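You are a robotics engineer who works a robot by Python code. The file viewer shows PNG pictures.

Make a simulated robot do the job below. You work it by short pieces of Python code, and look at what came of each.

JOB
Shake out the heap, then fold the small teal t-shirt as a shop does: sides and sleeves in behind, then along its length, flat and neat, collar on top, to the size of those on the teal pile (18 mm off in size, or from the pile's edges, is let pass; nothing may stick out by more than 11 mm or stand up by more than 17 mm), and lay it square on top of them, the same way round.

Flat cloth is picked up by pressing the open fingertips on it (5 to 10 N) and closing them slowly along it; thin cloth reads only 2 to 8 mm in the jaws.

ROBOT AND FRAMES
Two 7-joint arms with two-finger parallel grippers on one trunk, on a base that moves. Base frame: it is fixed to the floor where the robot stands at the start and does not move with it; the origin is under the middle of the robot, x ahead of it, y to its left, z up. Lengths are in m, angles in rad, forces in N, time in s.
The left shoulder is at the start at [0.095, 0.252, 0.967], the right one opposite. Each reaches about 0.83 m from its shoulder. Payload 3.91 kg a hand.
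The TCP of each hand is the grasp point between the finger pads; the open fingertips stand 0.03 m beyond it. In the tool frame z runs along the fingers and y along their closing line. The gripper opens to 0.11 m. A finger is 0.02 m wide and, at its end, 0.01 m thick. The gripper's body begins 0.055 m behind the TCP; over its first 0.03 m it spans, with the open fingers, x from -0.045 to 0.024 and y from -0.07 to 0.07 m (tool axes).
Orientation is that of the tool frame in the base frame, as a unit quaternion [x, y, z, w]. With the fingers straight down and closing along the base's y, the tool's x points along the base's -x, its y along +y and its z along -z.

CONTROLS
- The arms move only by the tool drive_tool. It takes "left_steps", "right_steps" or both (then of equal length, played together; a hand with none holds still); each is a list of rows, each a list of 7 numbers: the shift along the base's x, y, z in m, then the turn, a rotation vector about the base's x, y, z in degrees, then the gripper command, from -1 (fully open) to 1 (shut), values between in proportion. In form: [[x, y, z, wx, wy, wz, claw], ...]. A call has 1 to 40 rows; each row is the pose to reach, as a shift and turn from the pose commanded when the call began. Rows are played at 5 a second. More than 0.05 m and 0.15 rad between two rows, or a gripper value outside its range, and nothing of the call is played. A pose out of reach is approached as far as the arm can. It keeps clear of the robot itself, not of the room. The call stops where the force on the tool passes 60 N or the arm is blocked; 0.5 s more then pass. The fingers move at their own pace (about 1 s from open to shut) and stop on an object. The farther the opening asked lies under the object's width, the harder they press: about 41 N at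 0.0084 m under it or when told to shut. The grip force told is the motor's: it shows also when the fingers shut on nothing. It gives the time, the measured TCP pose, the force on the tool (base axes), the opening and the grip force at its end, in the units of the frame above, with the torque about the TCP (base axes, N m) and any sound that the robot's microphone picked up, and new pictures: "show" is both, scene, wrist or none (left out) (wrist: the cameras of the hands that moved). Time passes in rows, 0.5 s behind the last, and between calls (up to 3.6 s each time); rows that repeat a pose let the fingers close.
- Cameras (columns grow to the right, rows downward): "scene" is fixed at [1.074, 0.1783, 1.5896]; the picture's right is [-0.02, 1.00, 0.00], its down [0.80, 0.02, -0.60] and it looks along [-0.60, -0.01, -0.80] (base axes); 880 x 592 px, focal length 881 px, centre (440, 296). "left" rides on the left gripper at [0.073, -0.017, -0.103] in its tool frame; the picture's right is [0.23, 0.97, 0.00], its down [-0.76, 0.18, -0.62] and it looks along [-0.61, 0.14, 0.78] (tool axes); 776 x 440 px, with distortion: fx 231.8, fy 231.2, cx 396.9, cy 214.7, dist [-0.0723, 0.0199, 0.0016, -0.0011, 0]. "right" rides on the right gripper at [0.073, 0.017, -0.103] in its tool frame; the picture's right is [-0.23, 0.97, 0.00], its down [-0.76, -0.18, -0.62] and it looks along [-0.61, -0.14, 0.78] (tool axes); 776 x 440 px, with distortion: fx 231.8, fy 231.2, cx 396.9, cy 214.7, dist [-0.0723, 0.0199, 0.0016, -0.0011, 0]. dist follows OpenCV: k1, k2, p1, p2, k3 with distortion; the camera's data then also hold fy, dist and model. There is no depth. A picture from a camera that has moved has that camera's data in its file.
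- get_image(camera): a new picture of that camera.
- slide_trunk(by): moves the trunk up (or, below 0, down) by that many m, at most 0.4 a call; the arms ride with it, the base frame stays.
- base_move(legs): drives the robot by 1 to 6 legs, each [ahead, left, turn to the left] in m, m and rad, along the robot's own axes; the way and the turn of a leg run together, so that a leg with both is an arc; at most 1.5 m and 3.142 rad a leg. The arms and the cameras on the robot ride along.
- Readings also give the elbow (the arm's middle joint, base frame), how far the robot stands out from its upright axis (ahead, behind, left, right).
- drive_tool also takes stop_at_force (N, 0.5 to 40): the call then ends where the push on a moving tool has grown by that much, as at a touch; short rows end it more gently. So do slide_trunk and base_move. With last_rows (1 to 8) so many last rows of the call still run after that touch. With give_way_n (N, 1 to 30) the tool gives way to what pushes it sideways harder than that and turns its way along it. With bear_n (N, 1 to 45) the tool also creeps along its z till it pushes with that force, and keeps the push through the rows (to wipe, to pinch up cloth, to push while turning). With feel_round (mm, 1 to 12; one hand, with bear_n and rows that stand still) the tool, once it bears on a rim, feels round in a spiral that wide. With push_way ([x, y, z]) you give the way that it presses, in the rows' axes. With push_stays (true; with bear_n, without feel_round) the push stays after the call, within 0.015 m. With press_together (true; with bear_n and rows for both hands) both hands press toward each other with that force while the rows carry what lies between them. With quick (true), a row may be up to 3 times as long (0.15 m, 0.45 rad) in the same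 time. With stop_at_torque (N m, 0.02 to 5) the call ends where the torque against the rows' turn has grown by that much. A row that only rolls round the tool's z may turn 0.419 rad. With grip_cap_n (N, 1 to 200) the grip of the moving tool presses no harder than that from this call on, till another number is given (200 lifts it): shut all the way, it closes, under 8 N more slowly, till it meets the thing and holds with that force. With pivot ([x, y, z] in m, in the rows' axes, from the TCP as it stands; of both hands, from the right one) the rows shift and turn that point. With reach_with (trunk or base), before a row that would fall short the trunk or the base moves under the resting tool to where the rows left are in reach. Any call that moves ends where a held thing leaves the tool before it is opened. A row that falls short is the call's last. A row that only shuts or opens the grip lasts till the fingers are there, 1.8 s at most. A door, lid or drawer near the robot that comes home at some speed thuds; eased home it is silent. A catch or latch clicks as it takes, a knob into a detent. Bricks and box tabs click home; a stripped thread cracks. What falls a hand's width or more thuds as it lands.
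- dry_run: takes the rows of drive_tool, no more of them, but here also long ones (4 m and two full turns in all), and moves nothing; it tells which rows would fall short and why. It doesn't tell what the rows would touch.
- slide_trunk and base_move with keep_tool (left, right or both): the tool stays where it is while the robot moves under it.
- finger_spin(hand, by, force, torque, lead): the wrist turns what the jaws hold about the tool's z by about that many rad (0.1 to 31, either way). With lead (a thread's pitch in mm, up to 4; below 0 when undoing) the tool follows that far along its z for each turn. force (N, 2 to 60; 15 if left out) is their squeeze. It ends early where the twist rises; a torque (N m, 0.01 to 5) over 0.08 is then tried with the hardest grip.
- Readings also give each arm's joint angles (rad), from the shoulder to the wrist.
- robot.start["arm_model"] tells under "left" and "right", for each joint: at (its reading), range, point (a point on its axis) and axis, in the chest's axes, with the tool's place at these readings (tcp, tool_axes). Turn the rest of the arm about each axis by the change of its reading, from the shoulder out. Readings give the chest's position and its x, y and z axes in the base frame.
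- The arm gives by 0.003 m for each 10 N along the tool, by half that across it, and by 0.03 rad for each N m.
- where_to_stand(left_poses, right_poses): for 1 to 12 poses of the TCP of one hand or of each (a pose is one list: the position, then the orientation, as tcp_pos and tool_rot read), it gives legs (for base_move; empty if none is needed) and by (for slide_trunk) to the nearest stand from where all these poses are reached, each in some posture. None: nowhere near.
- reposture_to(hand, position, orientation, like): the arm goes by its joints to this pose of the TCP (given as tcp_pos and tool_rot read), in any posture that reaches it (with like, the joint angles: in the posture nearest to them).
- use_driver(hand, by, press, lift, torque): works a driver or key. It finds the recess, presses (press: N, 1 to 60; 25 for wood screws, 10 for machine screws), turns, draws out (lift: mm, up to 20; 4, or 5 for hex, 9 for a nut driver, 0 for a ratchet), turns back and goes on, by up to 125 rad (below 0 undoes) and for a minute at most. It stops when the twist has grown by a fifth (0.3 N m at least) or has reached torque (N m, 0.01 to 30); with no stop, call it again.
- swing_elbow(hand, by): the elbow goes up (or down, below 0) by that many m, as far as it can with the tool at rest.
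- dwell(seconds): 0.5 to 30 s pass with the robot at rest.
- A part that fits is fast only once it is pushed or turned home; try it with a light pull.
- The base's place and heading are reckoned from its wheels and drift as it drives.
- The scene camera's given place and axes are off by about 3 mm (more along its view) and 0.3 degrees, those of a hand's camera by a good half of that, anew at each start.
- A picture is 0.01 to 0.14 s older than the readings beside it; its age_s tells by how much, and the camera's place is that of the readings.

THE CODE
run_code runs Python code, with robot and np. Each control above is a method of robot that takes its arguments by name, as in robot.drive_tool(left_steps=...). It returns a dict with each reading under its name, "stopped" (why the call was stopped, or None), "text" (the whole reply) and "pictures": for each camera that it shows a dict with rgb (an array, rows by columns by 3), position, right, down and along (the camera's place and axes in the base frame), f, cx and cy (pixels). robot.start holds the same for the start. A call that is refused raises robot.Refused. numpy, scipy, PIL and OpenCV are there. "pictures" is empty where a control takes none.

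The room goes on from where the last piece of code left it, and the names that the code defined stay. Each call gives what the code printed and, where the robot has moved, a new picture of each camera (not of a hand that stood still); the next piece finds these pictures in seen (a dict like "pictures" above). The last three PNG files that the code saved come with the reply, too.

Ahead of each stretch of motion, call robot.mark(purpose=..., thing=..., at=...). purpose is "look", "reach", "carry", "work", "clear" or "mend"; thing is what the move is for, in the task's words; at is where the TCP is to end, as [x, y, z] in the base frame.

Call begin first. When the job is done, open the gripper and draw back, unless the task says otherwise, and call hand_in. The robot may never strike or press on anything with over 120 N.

Request:
begin()

```text
The code runs in /workdir/runs/start0.
time: 0.0
left_tcp_pos: [0.4517, 0.3882, 1.073]
left_tool_rot: [0.002, 1.0, 0.001, 0.001]
left_force: [0.0, 0.0, 0.0]
left_wrist_torque: [0.0, 0.0, 0.0]
left_grip_width: 0.1098
left_gripper_force: 0.0
left_joint angles: [0.464, 2.325, 0.52, 1.63, 2.33, -1.719, 0.394]
left_elbow: [0.1662, 0.484, 1.197]
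right_tcp_pos: [0.4243, -0.0719, 1.0853]
right_tool_rot: [0.004, 1.0, -0.002, 0.0]
right_force: [0.0, 0.0, 0.0]
right_wrist_torque: [0.0, 0.0, 0.0]
right_grip_width: 0.1098
right_gripper_force: 0.1
right_joint angles: [2.857, 0.38, -1.408, 1.616, -0.934, 1.901, -1.742]
right_elbow: [0.3499, -0.3481, 1.16]
trunk travel left (down, up): [-0.226, 0.289]
robot x, y, heading: [0.0028, -0.0035, -0.007]
stands out: [0.5, 0.32, 0.56, 0.42]
chest position: [0.0791, 0.0001, 0.9793]
chest axes: [[0.7931, 0.0, -0.6091], [0.0, 1.0, 0.0], [0.6091, 0.0, 0.7931]]
at 0 s; pictures: scene, right, left
```

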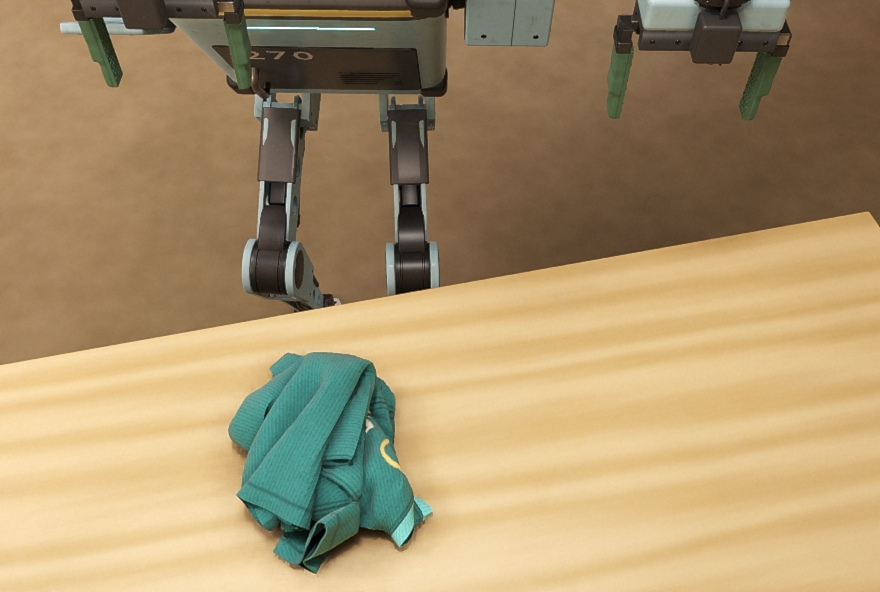

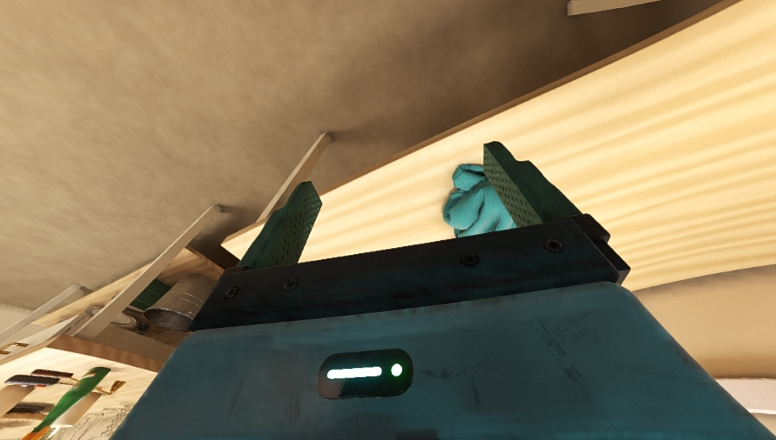

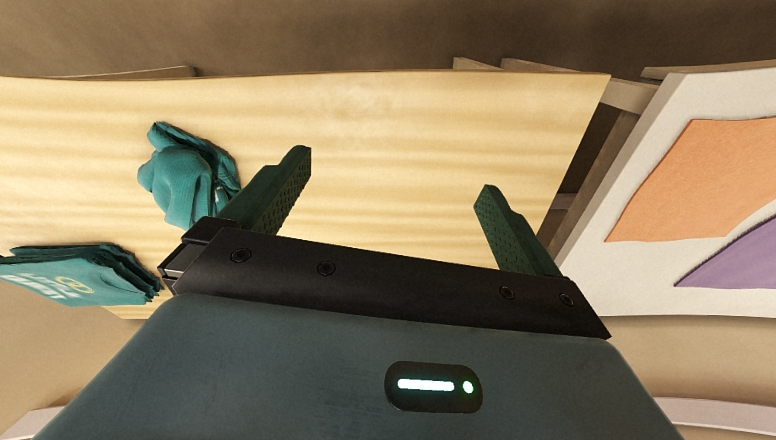

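```python
import os, json, cv2
from PIL import Image
print(os.getcwd(), os.listdir('.'))
s=robot.start
for k,v in s.items():
    if k not in('pictures','text'): print(k, v)
for k,p in s['pictures'].items():
    print(k,{a:b for a,b in p.items() if a!='rgb'})
    Image.fromarray(p['rgb']).save(f'start_{k}.png')
print([m for m in dir(robot) if not m.startswith('_')])
```

```text
/workdir/runs/start0 ['now.json', '.link', '.new', '.mark', '.shown', 'printed.txt', 'pics']
stopped None
time 0.0
left_tcp_pos [0.4517, 0.3882, 1.073]
left_tool_rot [0.002, 1.0, 0.001, 0.001]
left_force [0.0, 0.0, 0.0]
left_wrist_torque [0.0, 0.0, 0.0]
left_grip_width 0.1098
left_gripper_force 0.0
left_joint angles [0.464, 2.325, 0.52, 1.63, 2.33, -1.719, 0.394]
left_elbow [0.1662, 0.484, 1.197]
right_tcp_pos [0.4243, -0.0719, 1.0853]
right_tool_rot [0.004, 1.0, -0.002, 0.0]
right_force [0.0, 0.0, 0.0]
right_wrist_torque [0.0, 0.0, 0.0]
right_grip_width 0.1098
right_gripper_force 0.1
right_joint angles [2.857, 0.38, -1.408, 1.616, -0.934, 1.901, -1.742]
right_elbow [0.3499, -0.3481, 1.16]
trunk travel left (down, up) [-0.226, 0.289]
robot x, y, heading [0.0028, -0.0035, -0.007]
stands out [0.5, 0.32, 0.56, 0.42]
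chest position [0.0791, 0.0001, 0.9793]
chest axes [[0.7931, 0.0, -0.6091], [0.0, 1.0, 0.0], [0.6091, 0.0, 0.7931]]
arm_model {'left': {'at': [0.46443, 2.32513, 0.51941, 1.63101, 2.33071, -1.71967, 0.39479], 'range': [[-1.15192, 2.96706], [-0.40143, 2.56563], [-2.56563, 2.56563], [0.03491, 2.51327], [-2.86234, 2.86234], [-2.00713, 2.00713], [-3.00197, 3.00197]], 'point': [[0.02, 0.182, 0.0], [0.02, 0.252, 0.0], [-0.0106, 0.3248, 0.0611], [-0.0637, 0.4843, 0.2251], [-0.0097, 0.4679, 0.311], [0.1222, 0.3879, 0.4518], [0.1558, 0.3879, 0.4083]], 'axis': [[0.0, -1.0, 0.0], [0.894, 0.0, 0.448], [0.3068, -0.7287, -0.6122], [0.7271, 0.5945, -0.3433], [-0.6315, 0.3831, -0.6742], [-0.3057, -0.922, -0.2376], [-0.6111, -0.0014, 0.7916]], 'slides': [False, False, False, False, False, False, False], 'tcp': [0.2383, 0.3881, 0.3014], 'tool_axes': [[-0.7916, 0.0028, -0.6111], [0.0014, 1.0, 0.0028], [0.6111, 0.0014, -0.7916]]}, 'right': {'at': [2.85693, 0.38013, -1.409, 1.6153, -0.93427, 1.90066, -1.74131], 'range': [[-1.15192, 2.96706], [-0.40143, 2.56563], [-2.56563, 2.56563], [0.03491, 2.51327], [-2.86234, 2.86234], [-2.00713, 2.00713], [-3.00197, 3.00197]], 'point': [[0.02, -0.182, 0.0], [0.02, -0.252, 0.0], [0.046, -0.2891, 0.089], [0.1053, -0.348, 0.3085], [0.1068, -0.2663, 0.3708], [0.0936, -0.0716, 0.4453], [0.1271, -0.0717, 0.4017]], 'axis': [[0.0, -1.0, 0.0], [0.9597, 0.0, -0.2809], [0.2608, -0.3711, 0.8912], [-0.964, -0.1495, 0.2199], [-0.0632, 0.9321, 0.3567], [-0.7807, 0.1765, -0.5995], [0.6087, -0.0027, -0.7934]], 'slides': [False, False, False, False, False, False, False], 'tcp': [0.2092, -0.0721, 0.2946], 'tool_axes': [[-0.7934, 0.0068, -0.6087], [0.0071, 1.0, 0.002], [0.6087, -0.0027, -0.7934]]}}
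scene {'position': array([1.074 , 0.1783, 1.5896]), 'right': array([-0.0223,  0.9998,  0.    ]), 'down': array([ 0.7967,  0.0178, -0.6041]), 'along': array([-0.604 , -0.0135, -0.7969]), 'f': 881.2, 'cx': 440.0, 'cy': 296.0, 'age_s': 0.066}
right {'position': array([ 0.3516, -0.0544,  1.1889]), 'right': array([ 0.2352,  0.972 , -0.003 ]), 'down': array([ 0.7609, -0.1822,  0.6227]), 'along': array([ 0.6047, -0.1488, -0.7824]), 'f': 231.8, 'cx': 396.9, 'cy': 214.7, 'fy': 231.2, 'dist': array([-0.0723,  0.0199,  0.0016, -0.0011,  0.    ]), 'model': 'radial', 'age_s': 0.025}
left {'position': array([0.3781, 0.3707, 1.177 ]), 'right': array([-2.229e-01,  9.749e-01,  9.000e-04]), 'down': array([0.7614, 0.1736, 0.6246]), 'along': array([ 0.6087,  0.1399, -0.7809]), 'f': 231.8, 'cx': 396.9, 'cy': 214.7, 'fy': 231.2, 'dist': array([-0.0723,  0.0199,  0.0016, -0.0011,  0.    ]), 'model': 'radial', 'age_s': 0.026}
['Refused', 'start']
at 0 s; pictures: start_scene.png, start_right.png, start_left.png
```

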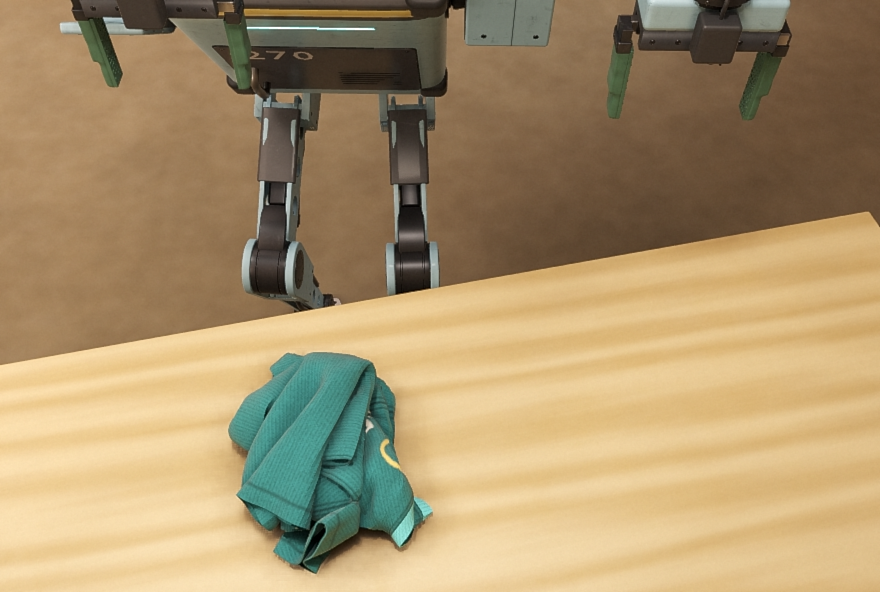

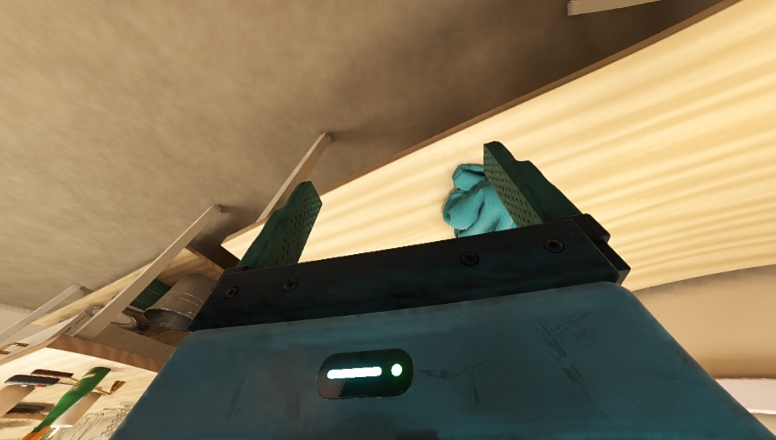

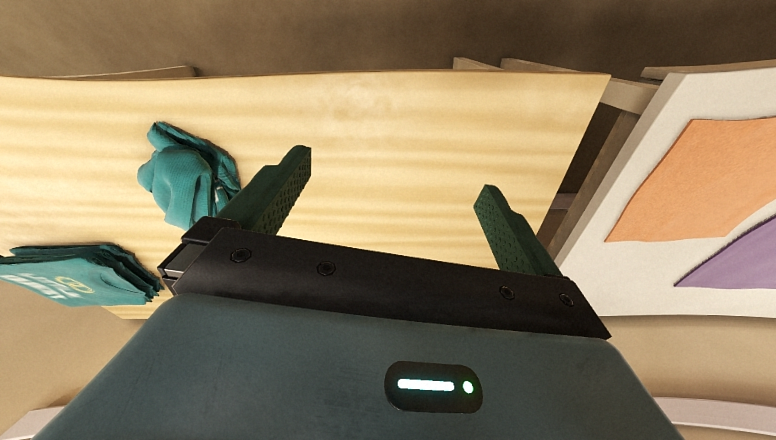

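```python
lib = r'''
import numpy as np, cv2
from PIL import Image, ImageDraw
from scipy.spatial.transform import Rotation as Rot, Slerp
def Kof(p): return np.array([[p['f'],0,p['cx']],[0,p.get('fy',p['f']),p['cy']],[0,0,1.]])
def Rof(p): return np.array([p['right'],p['down'],p['along']],float)
def ray(p,uv):
    uv=np.array(uv,float).reshape(-1,1,2)
    d=p.get('dist',None)
    if d is None: d=np.zeros(5)
    n=cv2.undistortPointsIter(uv,Kof(p),np.array(d,float),None,None,(3,100,1e-9)).reshape(-1,2)
    v=np.c_[n,np.ones(len(n))]@Rof(p)
    return v/np.linalg.norm(v,axis=1)[:,None]
def onz(p,uv,z):
    v=ray(p,uv); o=np.array(p['position'])
    r=o+v*((z-o[2])/v[:,2])[:,None]
    return r if np.ndim(uv)>1 else r[0]
def proj(p,X):
    X=np.array(X,float); sh=X.shape[:-1]
    c=(X.reshape(-1,3)-p['position'])@Rof(p).T
    x=c[:,0]/c[:,2]; y=c[:,1]/c[:,2]
    d=p.get('dist',None)
    bad=c[:,2]<=0.01
    if d is not None:
        k1,k2,p1,p2,k3=d; r2=x*x+y*y
        bad|=r2>4.5
        f=1+k1*r2+k2*r2*r2+k3*r2**3
        x,y=x*f+2*p1*x*y+p2*(r2+2*x*x), y*f+p1*(r2+2*y*y)+2*p2*x*y
    u=np.c_[x*p['f']+p['cx'],y*p.get('fy',p['f'])+p['cy']]
    u[bad]=-1e4
    return u.reshape(sh+(2,))
def tri(*obs):
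    A=np.zeros((3,3));b=np.zeros(3);L=[]
    for p,uv in obs:
        v=ray(p,uv)[0];o=np.array(p['position']);M=np.eye(3)-np.outer(v,v);A+=M;b+=M@o;L.append((M,o))
    X=np.linalg.solve(A,b)
    return X,[round(float(np.linalg.norm(M@(X-o))),4) for M,o in L]
def ortho(p,z,x0,x1,y0,y1,res=0.001,grid=0.05,name=None):
    # top view as robot sees it: up=+x, left=+y
    xs=np.arange(x1,x0,-res); ys=np.arange(y1,y0,-res)
    X,Y=np.meshgrid(xs,ys,indexing='ij')
    u=proj(p,np.stack([X,Y,np.full_like(X,z)],-1)).astype(np.float32)
    im=cv2.remap(np.ascontiguousarray(p['rgb']),u[...,0],u[...,1],cv2.INTER_CUBIC)
    if grid:
        ov=im.copy()
        for x in np.arange(np.ceil(x0/grid)*grid,x1,grid):
            r=int(round((x1-x)/res)); cv2.line(ov,(0,r),(im.shape[1],r),(255,255,255),1)
        for y in np.arange(np.ceil(y0/grid)*grid,y1,grid):
            c=int(round((y1-y)/res)); cv2.line(ov,(c,0),(c,im.shape[0]),(255,255,255),1)
        im=cv2.addWeighted(im,0.72,ov,0.28,0)
        for x in np.arange(np.ceil(x0/grid)*grid,x1,grid):
            r=int(round((x1-x)/res)); cv2.putText(im,'%.2f'%x,(2,r-2),0,0.4,(0,0,255),1,cv2.LINE_AA)
        for y in np.arange(np.ceil(y0/grid)*grid,y1,grid):
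            c=int(round((y1-y)/res)); cv2.putText(im,'%.2f'%y,(c+2,12),0,0.4,(255,0,0),1,cv2.LINE_AA)
    if name: Image.fromarray(im).save(name)
    return im
def crop(p,u0,v0,u1,v1,k,name,step=20,gamma=1.0,rot=False):
    a=p['rgb'] if isinstance(p,dict) else p
    im=cv2.resize(np.ascontiguousarray(a[v0:v1,u0:u1]),None,fx=k,fy=k,interpolation=cv2.INTER_CUBIC)
    if gamma!=1: im=(255*(im/255.)**gamma).astype(np.uint8)
    if step:
        for u in range(-(-u0//step)*step,u1,step):
            c=int((u-u0+.5)*k); cv2.line(im,(c,0),(c,6),(255,0,0),1); cv2.putText(im,str(u),(c-10,18),0,0.36,(255,0,0),1,cv2.LINE_AA)
        for v in range(-(-v0//step)*step,v1,step):
            r=int((v-v0+.5)*k); cv2.line(im,(0,r),(6,r),(0,0,255),1); cv2.putText(im,str(v),(8,r+4),0,0.36,(0,0,255),1,cv2.LINE_AA)
    if rot: im=im[::-1,::-1]
    Image.fromarray(np.ascontiguousarray(im)).save(name); return im
'''
open('lib.py','w').write(lib); exec(lib)
np.set_printoptions(precision=4,suppress=True,linewidth=160)
P0=s['pictures']
print(tri((P0['scene'],(869,212)),(P0['left'],(611,74))))
crop(P0['scene'],200,330,460,592,4,'a.png')
crop(P0['left'],0,100,280,340,4,'b.png')
```

```text
(array([0.3441, 0.677 , 0.809 ]), [0.0007, 0.0007])
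at 0 s; pictures: a.png, b.png
```

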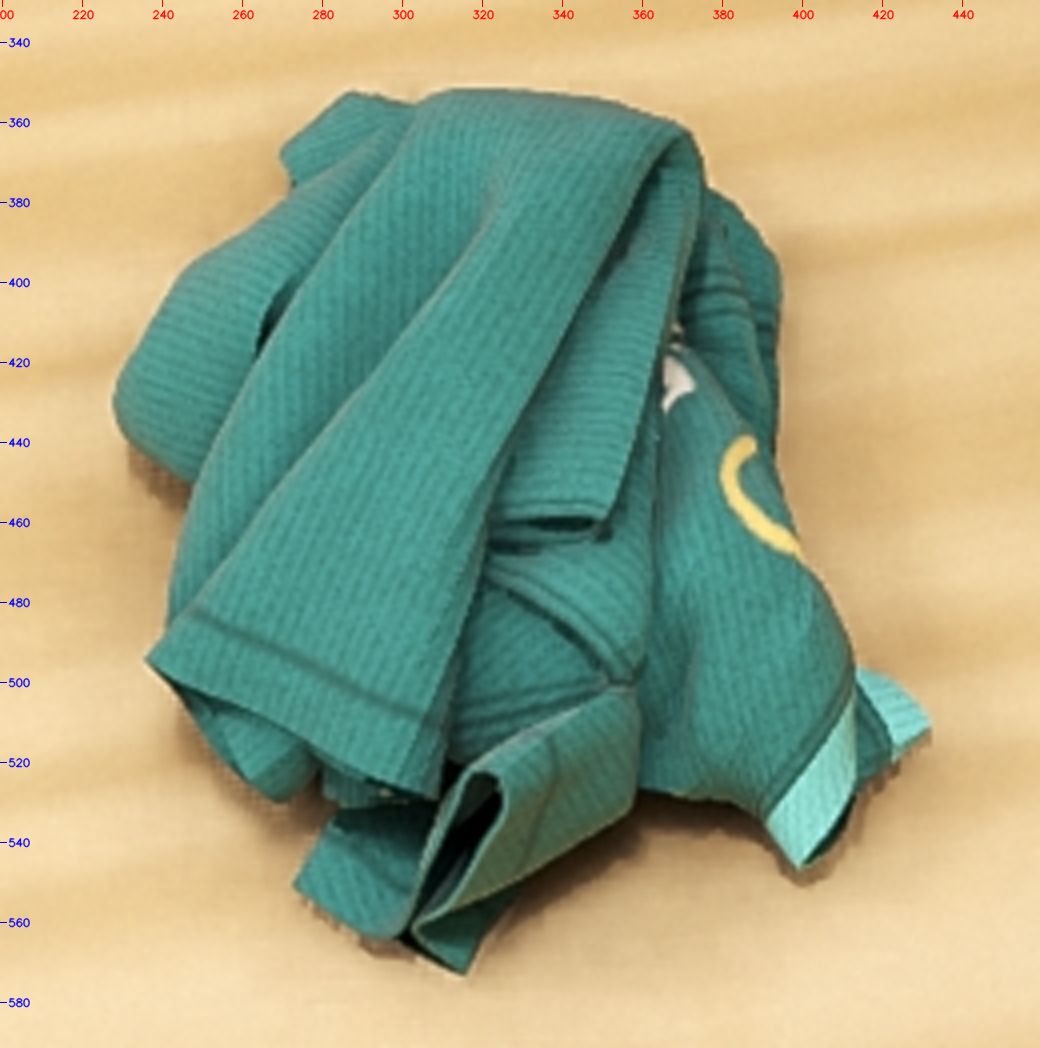

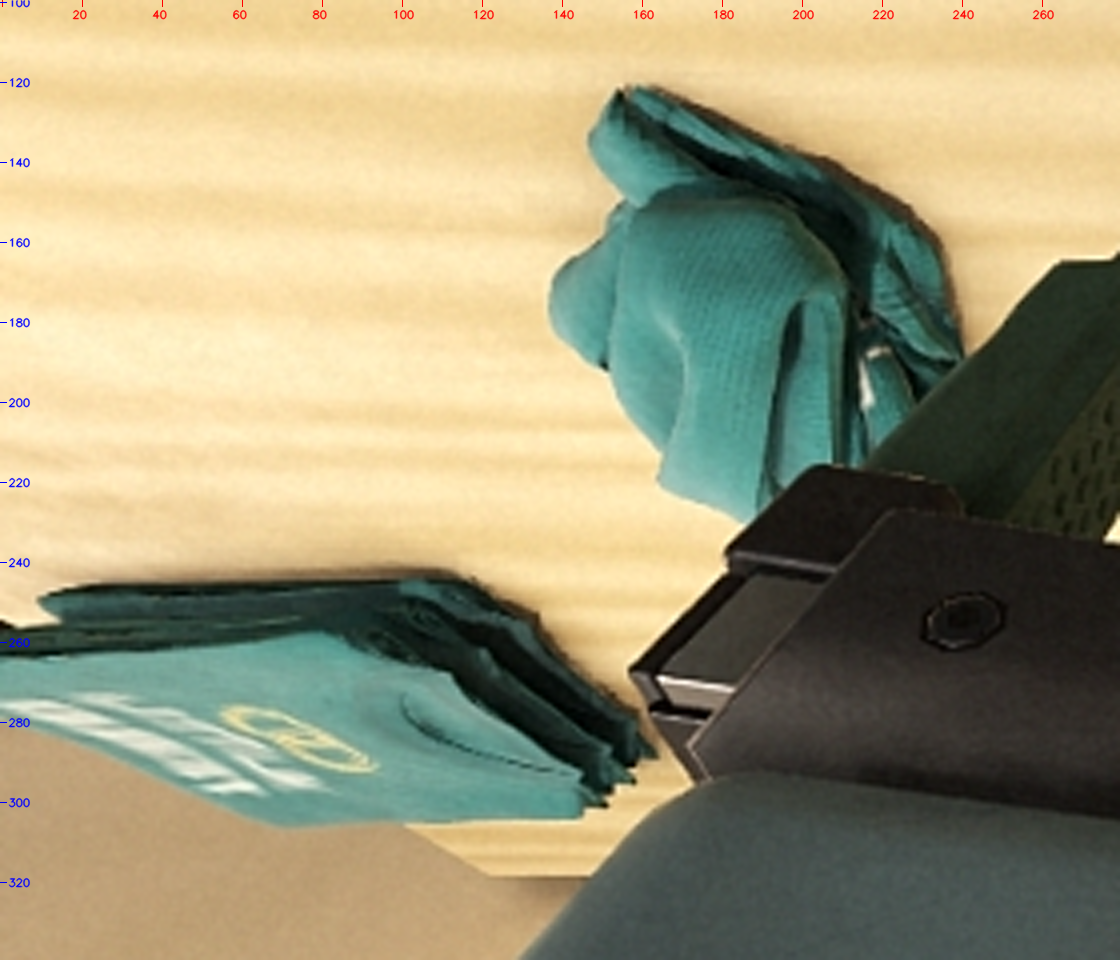

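```python
ZT=0.809
ortho(P0['left'],ZT,0.2,1.4,-0.9,0.9,res=0.0016,grid=0.1,name='a.png')
ortho(P0['scene'],ZT,0.2,1.0,-0.5,0.8,res=0.0012,grid=0.1,name='b.png')
ortho(P0['right'],ZT,0.2,1.4,-0.9,0.9,res=0.0016,grid=0.1,name='c.png')
print(onz(P0['scene'],[(0,365),(869,212),(0,591),(879,591)],ZT))
```

```text
[[ 0.5835 -0.2945  0.809 ]
 [ 0.3446  0.6762  0.809 ]
 [ 0.8192 -0.2176  0.809 ]
 [ 0.8018  0.5615  0.809 ]]
at 0 s; pictures: a.png, b.png, c.png
```

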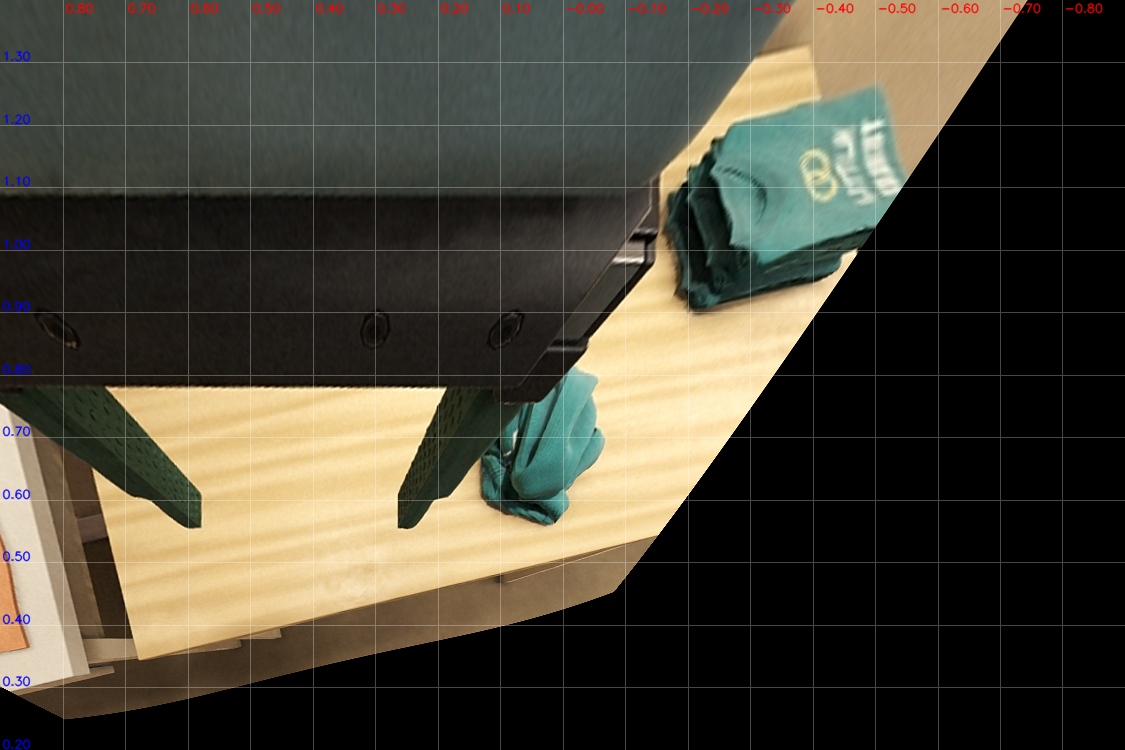

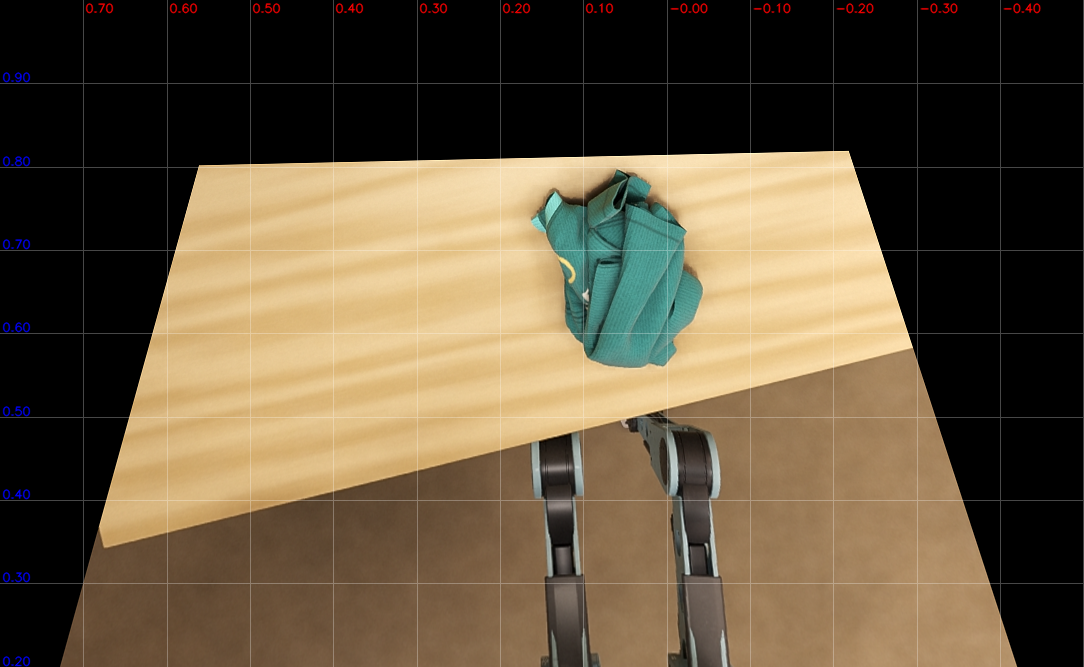

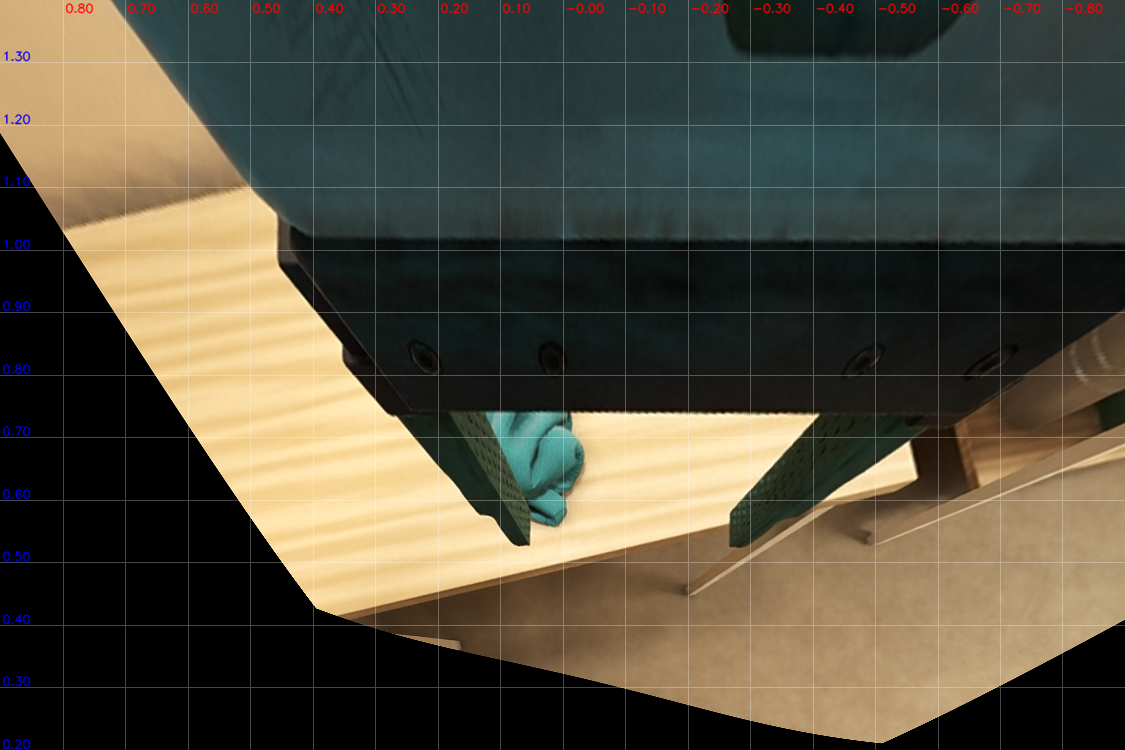

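```python
a=np.array([0.3446,0.6762]); b=np.array([0.5835,-0.2945])
ev=(a-b)/np.linalg.norm(a-b); eu=np.array([ev[1],-ev[0]]); TH=np.arctan2(eu[1],eu[0]); print(np.degrees(TH))
O=a-0.635*ev; print(O)
def T2B(u,v,z): return np.r_[O+u*eu+v*ev,z]
def B2T(p): p=np.array(p); d=p[...,:2]-O; return np.concatenate([np.stack([d@eu,d@ev],-1),p[...,2:]],-1)
DOWN=Rot.from_quat([0,1,0,0])
q=(Rot.from_euler('z',TH)*DOWN).as_quat()
def ps(u,v,z): return list(T2B(u,v,z))+list(q)
for L,R in [([ps(.05,.35,.84),ps(.45,.35,.84)],[ps(.05,-.1,.84),ps(.5,-.1,.84)]),
            ([ps(.05,.35,.84),ps(.45,.35,.84),ps(.3,.25,1.38)],[ps(.05,-.1,.84),ps(.5,-.1,.84),ps(.3,0,1.38)]),
            ([ps(.53,-.38,.9)],[ps(.35,-.38,.9)])]:
    r=robot.where_to_stand(left_poses=L,right_poses=R); print(r['text'])
crop(P0['right'],420,130,540,250,8,'a.png',step=10,gamma=0.8)
crop(P0['scene'],260,440,450,590,6,'b.png',step=10,gamma=0.8)
print(B2T(onz(P0['scene'],[(400,547),(238,494),(315,572)],0.83)))
for nm,u1,u2 in [('hemL',(237,494),(164,220)),('corner',(287,352),(156,122)),('fold',(372,364),(209,172)),('white',(366,417),(218,187))]:
    print(nm,tri((P0['scene'],u1),(P0['left'],u2)))
```

```text
13.82633920510573
[0.4964 0.0596]
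legs: None
by: None
legs: None
by: None
legs: [[0.525, -0.225, 0.0], [0.0, 0.0, -0.262]]
by: 0.2
[[ 0.2929  0.0067  0.83  ]
 [ 0.2108 -0.1298  0.83  ]
 [ 0.2989 -0.0701  0.83  ]]
hemL (array([ 0.7433, -0.0093,  0.8517]), [0.0023, 0.0023])
corner (array([0.563 , 0.0082, 0.807 ]), [0.0049, 0.0049])
fold (array([0.6081, 0.107 , 0.8555]), [0.0073, 0.0073])
white (array([0.6535, 0.1009, 0.8337]), [0.0047, 0.0047])
at 0 s; pictures: scene, a.png, b.png
```

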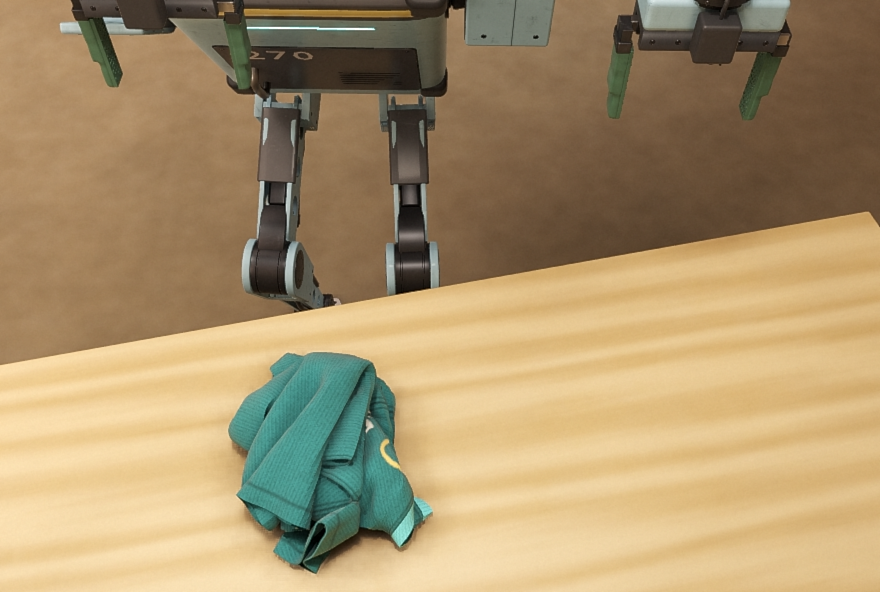

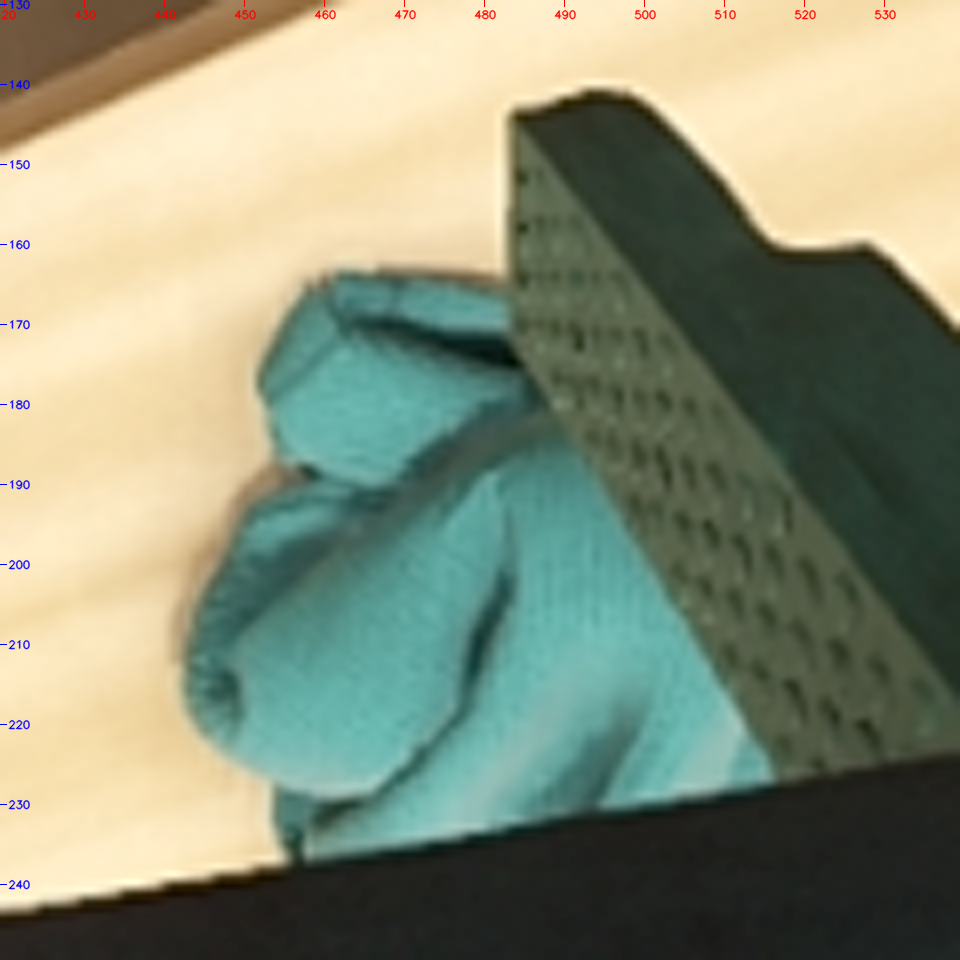

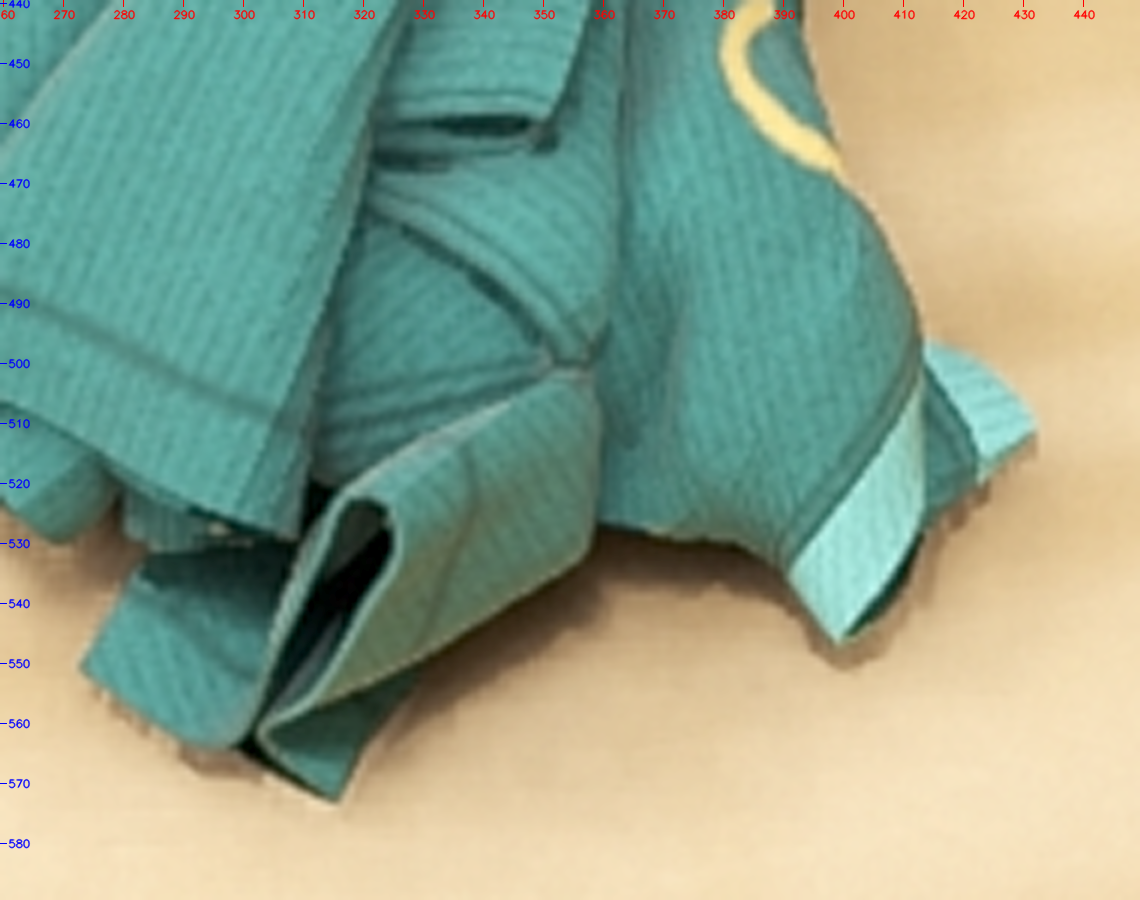

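```python
from scipy.optimize import least_squares
AM=s['arm_model']
def fk(h,q,full=False):
    m=AM[h]; R=np.eye(3); t=np.zeros(3); pts=[]
    for i in range(7):
        ax=np.array(m['axis'][i]); ax=ax/np.linalg.norm(ax); p=np.array(m['point'][i])
        pts.append(R@p+t)
        Ri=cv2.Rodrigues(ax*(q[i]-m['at'][i]))[0]
        t=t+R@(p-Ri@p); R=R@Ri
    P=R@np.array(m['tcp'])+t; A=R@np.array(m['tool_axes']).T
    return (P,A,np.array(pts)) if full else (P,A)
def chest_of(r): return np.array(r['chest position']),np.array(r['chest axes']).T
cp,cR=chest_of(s)
for h in('left','right'):
    P,A,pts=fk(h,s[h+'_joint angles'],True); print(cp+cR@P, Rot.from_matrix(cR@A).as_quat()); print(cp+pts@cR.T)
def ik(h,pos,R,ch,q0=None,n=1,seed=0):
    cp,cR=ch; pt=cR.T@(np.array(pos)-cp); At=cR.T@R.as_matrix()
    rg=np.array(AM[h]['range']); rs=np.random.RandomState(seed); best=None
    for k in range(n):
        qq=np.array(q0 if (q0 is not None and k==0) else (AM[h]['at'] if k==0 else rs.uniform(rg[:,0],rg[:,1])))
        qq=np.clip(qq,rg[:,0]+.031,rg[:,1]-.031); qs=qq.copy()
        def f(q):
            P,A=fk(h,q); return np.r_[P-pt,0.2*cv2.Rodrigues(A@At.T)[0].ravel(),0.002*(q-qs)]
        o=least_squares(f,qq,bounds=(rg[:,0]+.03,rg[:,1]-.03),max_nfev=60)
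        e=np.linalg.norm(o.fun[:6])
        if best is None or e<best[0]: best=(e,o.x)
        if e<1e-3: break
    return best
def chest_at(u,v,head=0,dz=0,bow=0.655,dx=0.079):
    c=T2B(u,v,0); Rz=Rot.from_euler('z',TH+head)
    return c+Rz.apply([dx,0,0.979+dz]),(Rz*Rot.from_euler('y',bow)).as_matrix()
def TR(yaw=0,pitch=0,roll=0):
    # yaw about z (deg, table frame); pitch>0: fingers point forward; roll>0: fingers point left
    return Rot.from_euler('z',TH)*Rot.from_euler('x',roll,degrees=True)*Rot.from_euler('y',-pitch,degrees=True)*Rot.from_euler('z',yaw,degrees=True)*DOWN
for dz,bow,dx in[(0,.655,.079),(0.1,.45,.06)]:
  ch=chest_at(-0.2,0.1,0,dz,bow,dx)
  for yaw,pitch in[(0,0),(-90,0),(90,0),(0,30),(-90,30)]:
    print(dz,yaw,pitch)
    for u in(0.5,0.4,0.3,0.15,0.03):
        print(u,' '.join('%3d'%(1000*ik('left',T2B(u,v,0.84),TR(yaw,pitch),ch,n=3)[0]) for v in(0.5,0.35,0.2,0.05,-0.1)))
```

```text
[0.452  0.3883 1.0734] [0.0016 1.     0.0006 0.002 ]
[[0.095  0.1821 0.9671]
 [0.095  0.2521 0.9671]
 [0.1079 0.3249 1.0342]
 [0.1658 0.4844 1.1966]
 [0.2609 0.4681 1.2319]
 [0.4513 0.3882 1.2634]
 [0.4515 0.3881 1.2084]]
[ 0.4241 -0.0719  1.0857] [ 0.0024  1.     -0.0014 -0.0001]
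[[ 0.095  -0.1819  0.9671]
 [ 0.095  -0.2519  0.9671]
 [ 0.1698 -0.289   1.0219]
 [ 0.3505 -0.3479  1.1599]
 [ 0.3895 -0.2661  1.2084]
 [ 0.4242 -0.0714  1.2756]
 [ 0.4242 -0.0715  1.2206]]
0 0 0
0.5   7   0  81 190 294
0.4   0   0  55 152 262
0.3   0   0  21 127 143
0.15   0   1   6 116 233
0.03  40  88  60 136 248
0 -90 0
0.5   0   0   0  26  90
0.4   0   0   0   0  43
0.3   0   0   0   0  10
0.15   0   1   6 116 233
0.03  40  88  60 136 248
0 90 0
0.5   0   0   0 190 294
0.4   0   0  55 152 262
0.3   0   0  21 127 241
0.15   0   1   6 116 233
0.03  40  88  60 136 248
0 0 30
0.5   0   0   0   0 272
0.4   0   0   0 129 246
0.3   0   0   0   0 233
0.15  31  73  29 128 240
0.03  78 155 127 177 271
0 -90 30
0.5   0   0   0   0  45
0.4   0   0   0   0  10
0.3   0   0   0  12   9
0.15  31  73  46 128 240
0.03  78 155 127 177 271
0.1 0 0
0.5   1   0   0  36  99
0.4   0   0   0   0 168
0.3   0   0   0   0  14
0.15   0   0   0   0   0
0.03  35  78  33   0 250
0.1 -90 0
0.5   0   0   0  36  99
0.4   0   0   0   0  49
0.3   0   0   0   0  14
0.15   0   0   8  49 237
0.03  35  78  54 135 250
0.1 90 0
0.5   0   0   0  36  99
0.4   0   0   0   0  49
0.3   0   0   0   0  13
0.15   0   0   8 118 237
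0.03  35  78  54 135 250
0.1 0 30
0.5   0   0   0   0  55
0.4   0   0   0   0  16
0.3   0   0   0   0   0
0.15  19  61  19  13  10
0.03  69 149  67   0  57
0.1 -90 30
0.5   0   0   0   0  55
0.4   0   0   0   0  16
0.3   0   0   0   0   2
0.15  19  61  36  47 244
0.03  69 149 120 173 269
at 0 s; pictures: none, as the robot has not moved
```

```python
S=dict(s)
def upd(r,show=True):
    for k,v in r.items():
        if k not in('pictures','text'): S[k]=v
    if show:
        print('t',S['time'],'stopped',r.get('stopped'))
        for h in('left','right'):
            print(' ',h,'T',B2T(S[h+'_tcp_pos']),'F',S[h+'_force'],'w',S[h+'_grip_width'],'gf',S[h+'_gripper_force'],'q',S[h+'_joint angles'],'elb',B2T(S[h+'_elbow']).round(2))
    return r
def leg_to(u,v,head):
    x,y,h=S['robot x, y, heading']; g=T2B(u,v,0)[:2]; th=TH+head-h
    d=Rot.from_euler('z',-h).apply(np.r_[g-[x,y],0])[:2]
    V=np.eye(2) if abs(th)<1e-4 else np.array([[np.sin(th),-(1-np.cos(th))],[1-np.cos(th),np.sin(th)]])/th
    return [*map(float,np.linalg.solve(V,d)),float(th)]
robot.mark(purpose='reach',thing='the heap (small teal t-shirt)',at=[0.56,0.56,1.2])
r=upd(robot.slide_trunk(by=0.13)); print(r['text'])
lg=leg_to(-0.26,0.08,0); print(lg)
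r=upd(robot.base_move(legs=[lg])); print(r['text'])
```

```text
t 2.1 stopped None
  left T [0.0357 0.3293 1.2022] F [0.3, 0.1, 0.1] w 0.1098 gf 0.0 q [0.241, 2.346, 0.595, 1.532, 2.311, -1.745, 0.377] elb [-0.22  0.49  1.32]
  right T [-0.1008 -0.1107  1.2144] F [-0.4, 0.1, 0.3] w 0.1098 gf 0.1 q [2.627, 0.335, -1.29, 1.524, -1.044, 2.007, -1.756] elb [-0.24 -0.35  1.26]
time: 2.1
left_tcp_pos: [0.4523, 0.3879, 1.2022]
left_tool_rot: [0.002, 1.0, 0.001, 0.0]
left_force: [0.3, 0.1, 0.1]
left_wrist_torque: [0.0, 0.04, 0.01]
left_grip_width: 0.1098
left_gripper_force: 0.0
left_joint angles: [0.241, 2.346, 0.595, 1.532, 2.311, -1.745, 0.377]
left_elbow: [0.1659, 0.4781, 1.3189]
right_tcp_pos: [0.4249, -0.072, 1.2144]
right_tool_rot: [0.003, 1.0, -0.002, -0.001]
right_force: [-0.4, 0.1, 0.3]
right_wrist_torque: [-0.02, -0.06, 0.01]
right_grip_width: 0.1098
right_gripper_force: 0.1
right_joint angles: [2.627, 0.335, -1.29, 1.524, -1.044, 2.007, -1.756]
right_elbow: [0.348, -0.3339, 1.262]
trunk travel left (down, up): [-0.356, 0.159]
robot x, y, heading: [0.0028, -0.0035, -0.007]
stands out: [0.5, 0.3, 0.56, 0.41]
chest position: [0.0554, 0.0001, 1.1018]
chest axes: [[0.8629, 0.0, -0.5054], [0.0, 1.0, -0.0001], [0.5054, 0.0, 0.8629]]
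[0.23022987235223863, 0.05229603081235382, 0.24831514262667057]
t 4.5 stopped None
  left T [0.191  0.4759 1.2032] F [0.2, -0.3, -0.1] w 0.1098 gf 0.1 q [0.243, 2.346, 0.595, 1.534, 2.309, -1.745, 0.377] elb [-0.09  0.57  1.32]
  right T [0.1655 0.0159 1.2153] F [-0.1, -0.1, 0.5] w 0.1098 gf 0.1 q [2.628, 0.335, -1.288, 1.524, -1.044, 2.009, -1.754] elb [ 0.09 -0.25  1.26]
time: 4.5
left_tcp_pos: [0.5681, 0.5674, 1.2032]
left_tool_rot: [-0.12, 0.993, 0.001, 0.001]
left_force: [0.2, -0.3, -0.1]
left_wrist_torque: [0.03, 0.03, 0.0]
left_grip_width: 0.1098
left_gripper_force: 0.1
left_joint angles: [0.243, 2.346, 0.595, 1.534, 2.309, -1.745, 0.377]
left_elbow: [0.269, 0.5859, 1.32]
right_tcp_pos: [0.6533, 0.1146, 1.2153]
right_tool_rot: [-0.119, 0.993, -0.002, 0.0]
right_force: [-0.1, -0.1, 0.5]
right_wrist_torque: [0.01, -0.01, 0.0]
right_grip_width: 0.1098
right_gripper_force: 0.1
right_joint angles: [2.628, 0.335, -1.288, 1.524, -1.044, 2.009, -1.754]
right_elbow: [0.6431, -0.158, 1.262]
trunk travel left (down, up): [-0.356, 0.158]
robot x, y, heading: [0.2249, 0.0816, 0.243]
stands out: [0.5, 0.3, 0.56, 0.41]
chest position: [0.2776, 0.0951, 1.102]
chest axes: [[0.8374, 0.2093, -0.5049], [-0.2425, 0.9702, 0.0001], [0.4899, 0.1223, 0.8632]]
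at 4 s; pictures: scene, right, left
```

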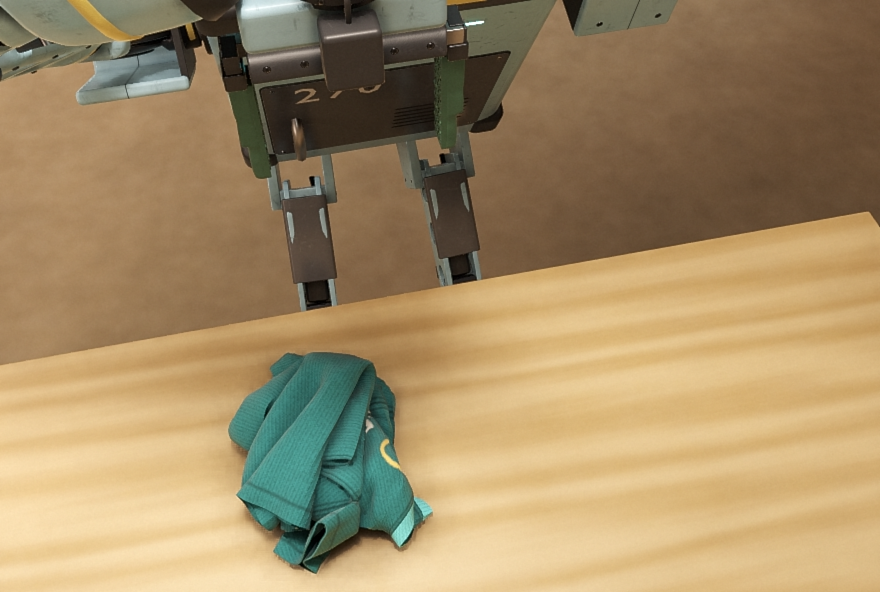

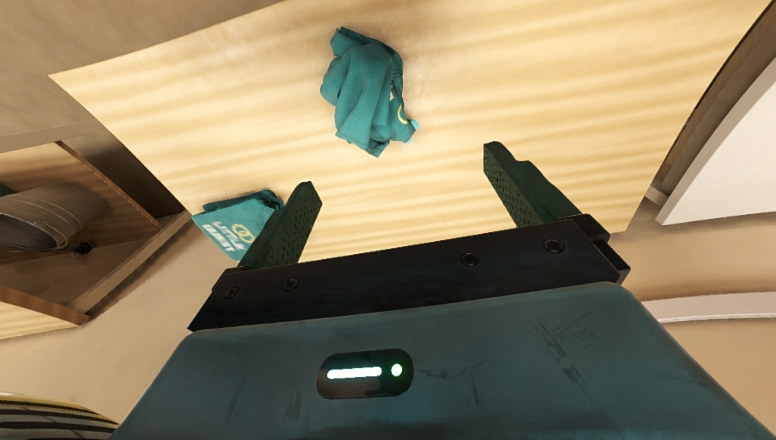

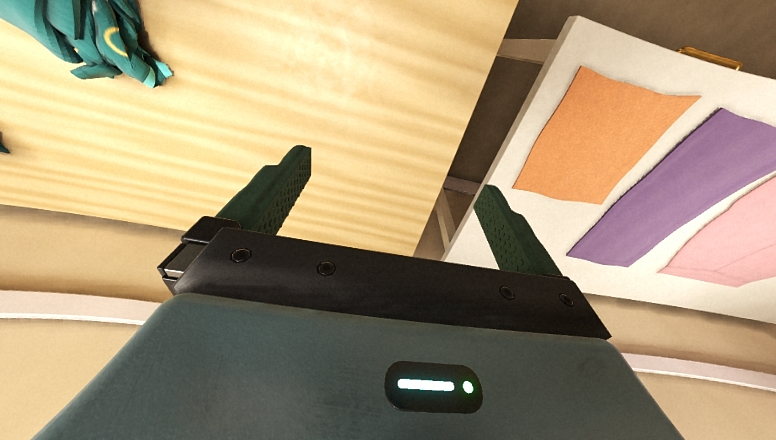

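```python
P1=dict(seen)
def orthoT(p,z,u0,u1,v0,v1,res=0.001,grid=0.05,name=None,gamma=1):
    us=np.arange(u1,u0,-res); vs=np.arange(v1,v0,-res)
    U,V=np.meshgrid(us,vs,indexing='ij')
    XY=O+U[...,None]*eu+V[...,None]*ev
    uv=proj(p,np.concatenate([XY,np.full(U.shape+(1,),z)],-1)).astype(np.float32)
    im=cv2.remap(np.ascontiguousarray(p['rgb']),uv[...,0],uv[...,1],cv2.INTER_CUBIC)
    if gamma!=1: im=(255*(im/255.)**gamma).astype(np.uint8)
    if grid:
        ov=im.copy()
        G1=np.arange(np.ceil(u0/grid)*grid,u1,grid);G2=np.arange(np.ceil(v0/grid)*grid,v1,grid)
        for x in G1: r=int(round((u1-x)/res)); cv2.line(ov,(0,r),(im.shape[1],r),(255,255,255),1)
        for y in G2: c=int(round((v1-y)/res)); cv2.line(ov,(c,0),(c,im.shape[0]),(255,255,255),1)
        im=cv2.addWeighted(im,0.75,ov,0.25,0)
        for x in G1: r=int(round((u1-x)/res)); cv2.putText(im,'%.2f'%x,(2,r-2),0,0.42,(0,0,255),1,cv2.LINE_AA)
        for y in G2: c=int(round((v1-y)/res)); cv2.putText(im,'%.2f'%y,(c+2,12),0,0.42,(255,0,0),1,cv2.LINE_AA)
    if name: Image.fromarray(im).save(name)
    return im
def tips(h):
    p=np.array(S[h+'_tcp_pos']);R=Rot.from_quat(S[h+'_tool_rot']);w=S[h+'_grip_width']/2
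    return p+R.apply([[sx*.01,sy*w,.03] for sy in(-1,1) for sx in(-1,1)])
print(proj(P1['scene'],tips('right')))
orthoT(P1['right'],ZT,-0.1,0.8,-0.75,0.75,res=0.0013,grid=0.1,name='a.png')
im1=crop(P1['right'],310,15,430,170,6,'b.png',step=10,gamma=0.8)
im2=crop(P1['left'],40,0,190,100,7,'c.png',step=10,gamma=0.8)
print(B2T(onz(P1['right'],[(48,75),(626,230),(190,215)],ZT)))
```

```text
[[274.5231 178.7805]
 [271.3449 157.3474]
 [442.0475 153.5449]
 [435.6007 133.1452]]
[[-0.0118 -0.6441  0.809 ]
 [ 0.7102  0.6259  0.809 ]
 [ 0.3477 -0.6572  0.809 ]]
at 4 s; pictures: a.png, b.png, c.png
```

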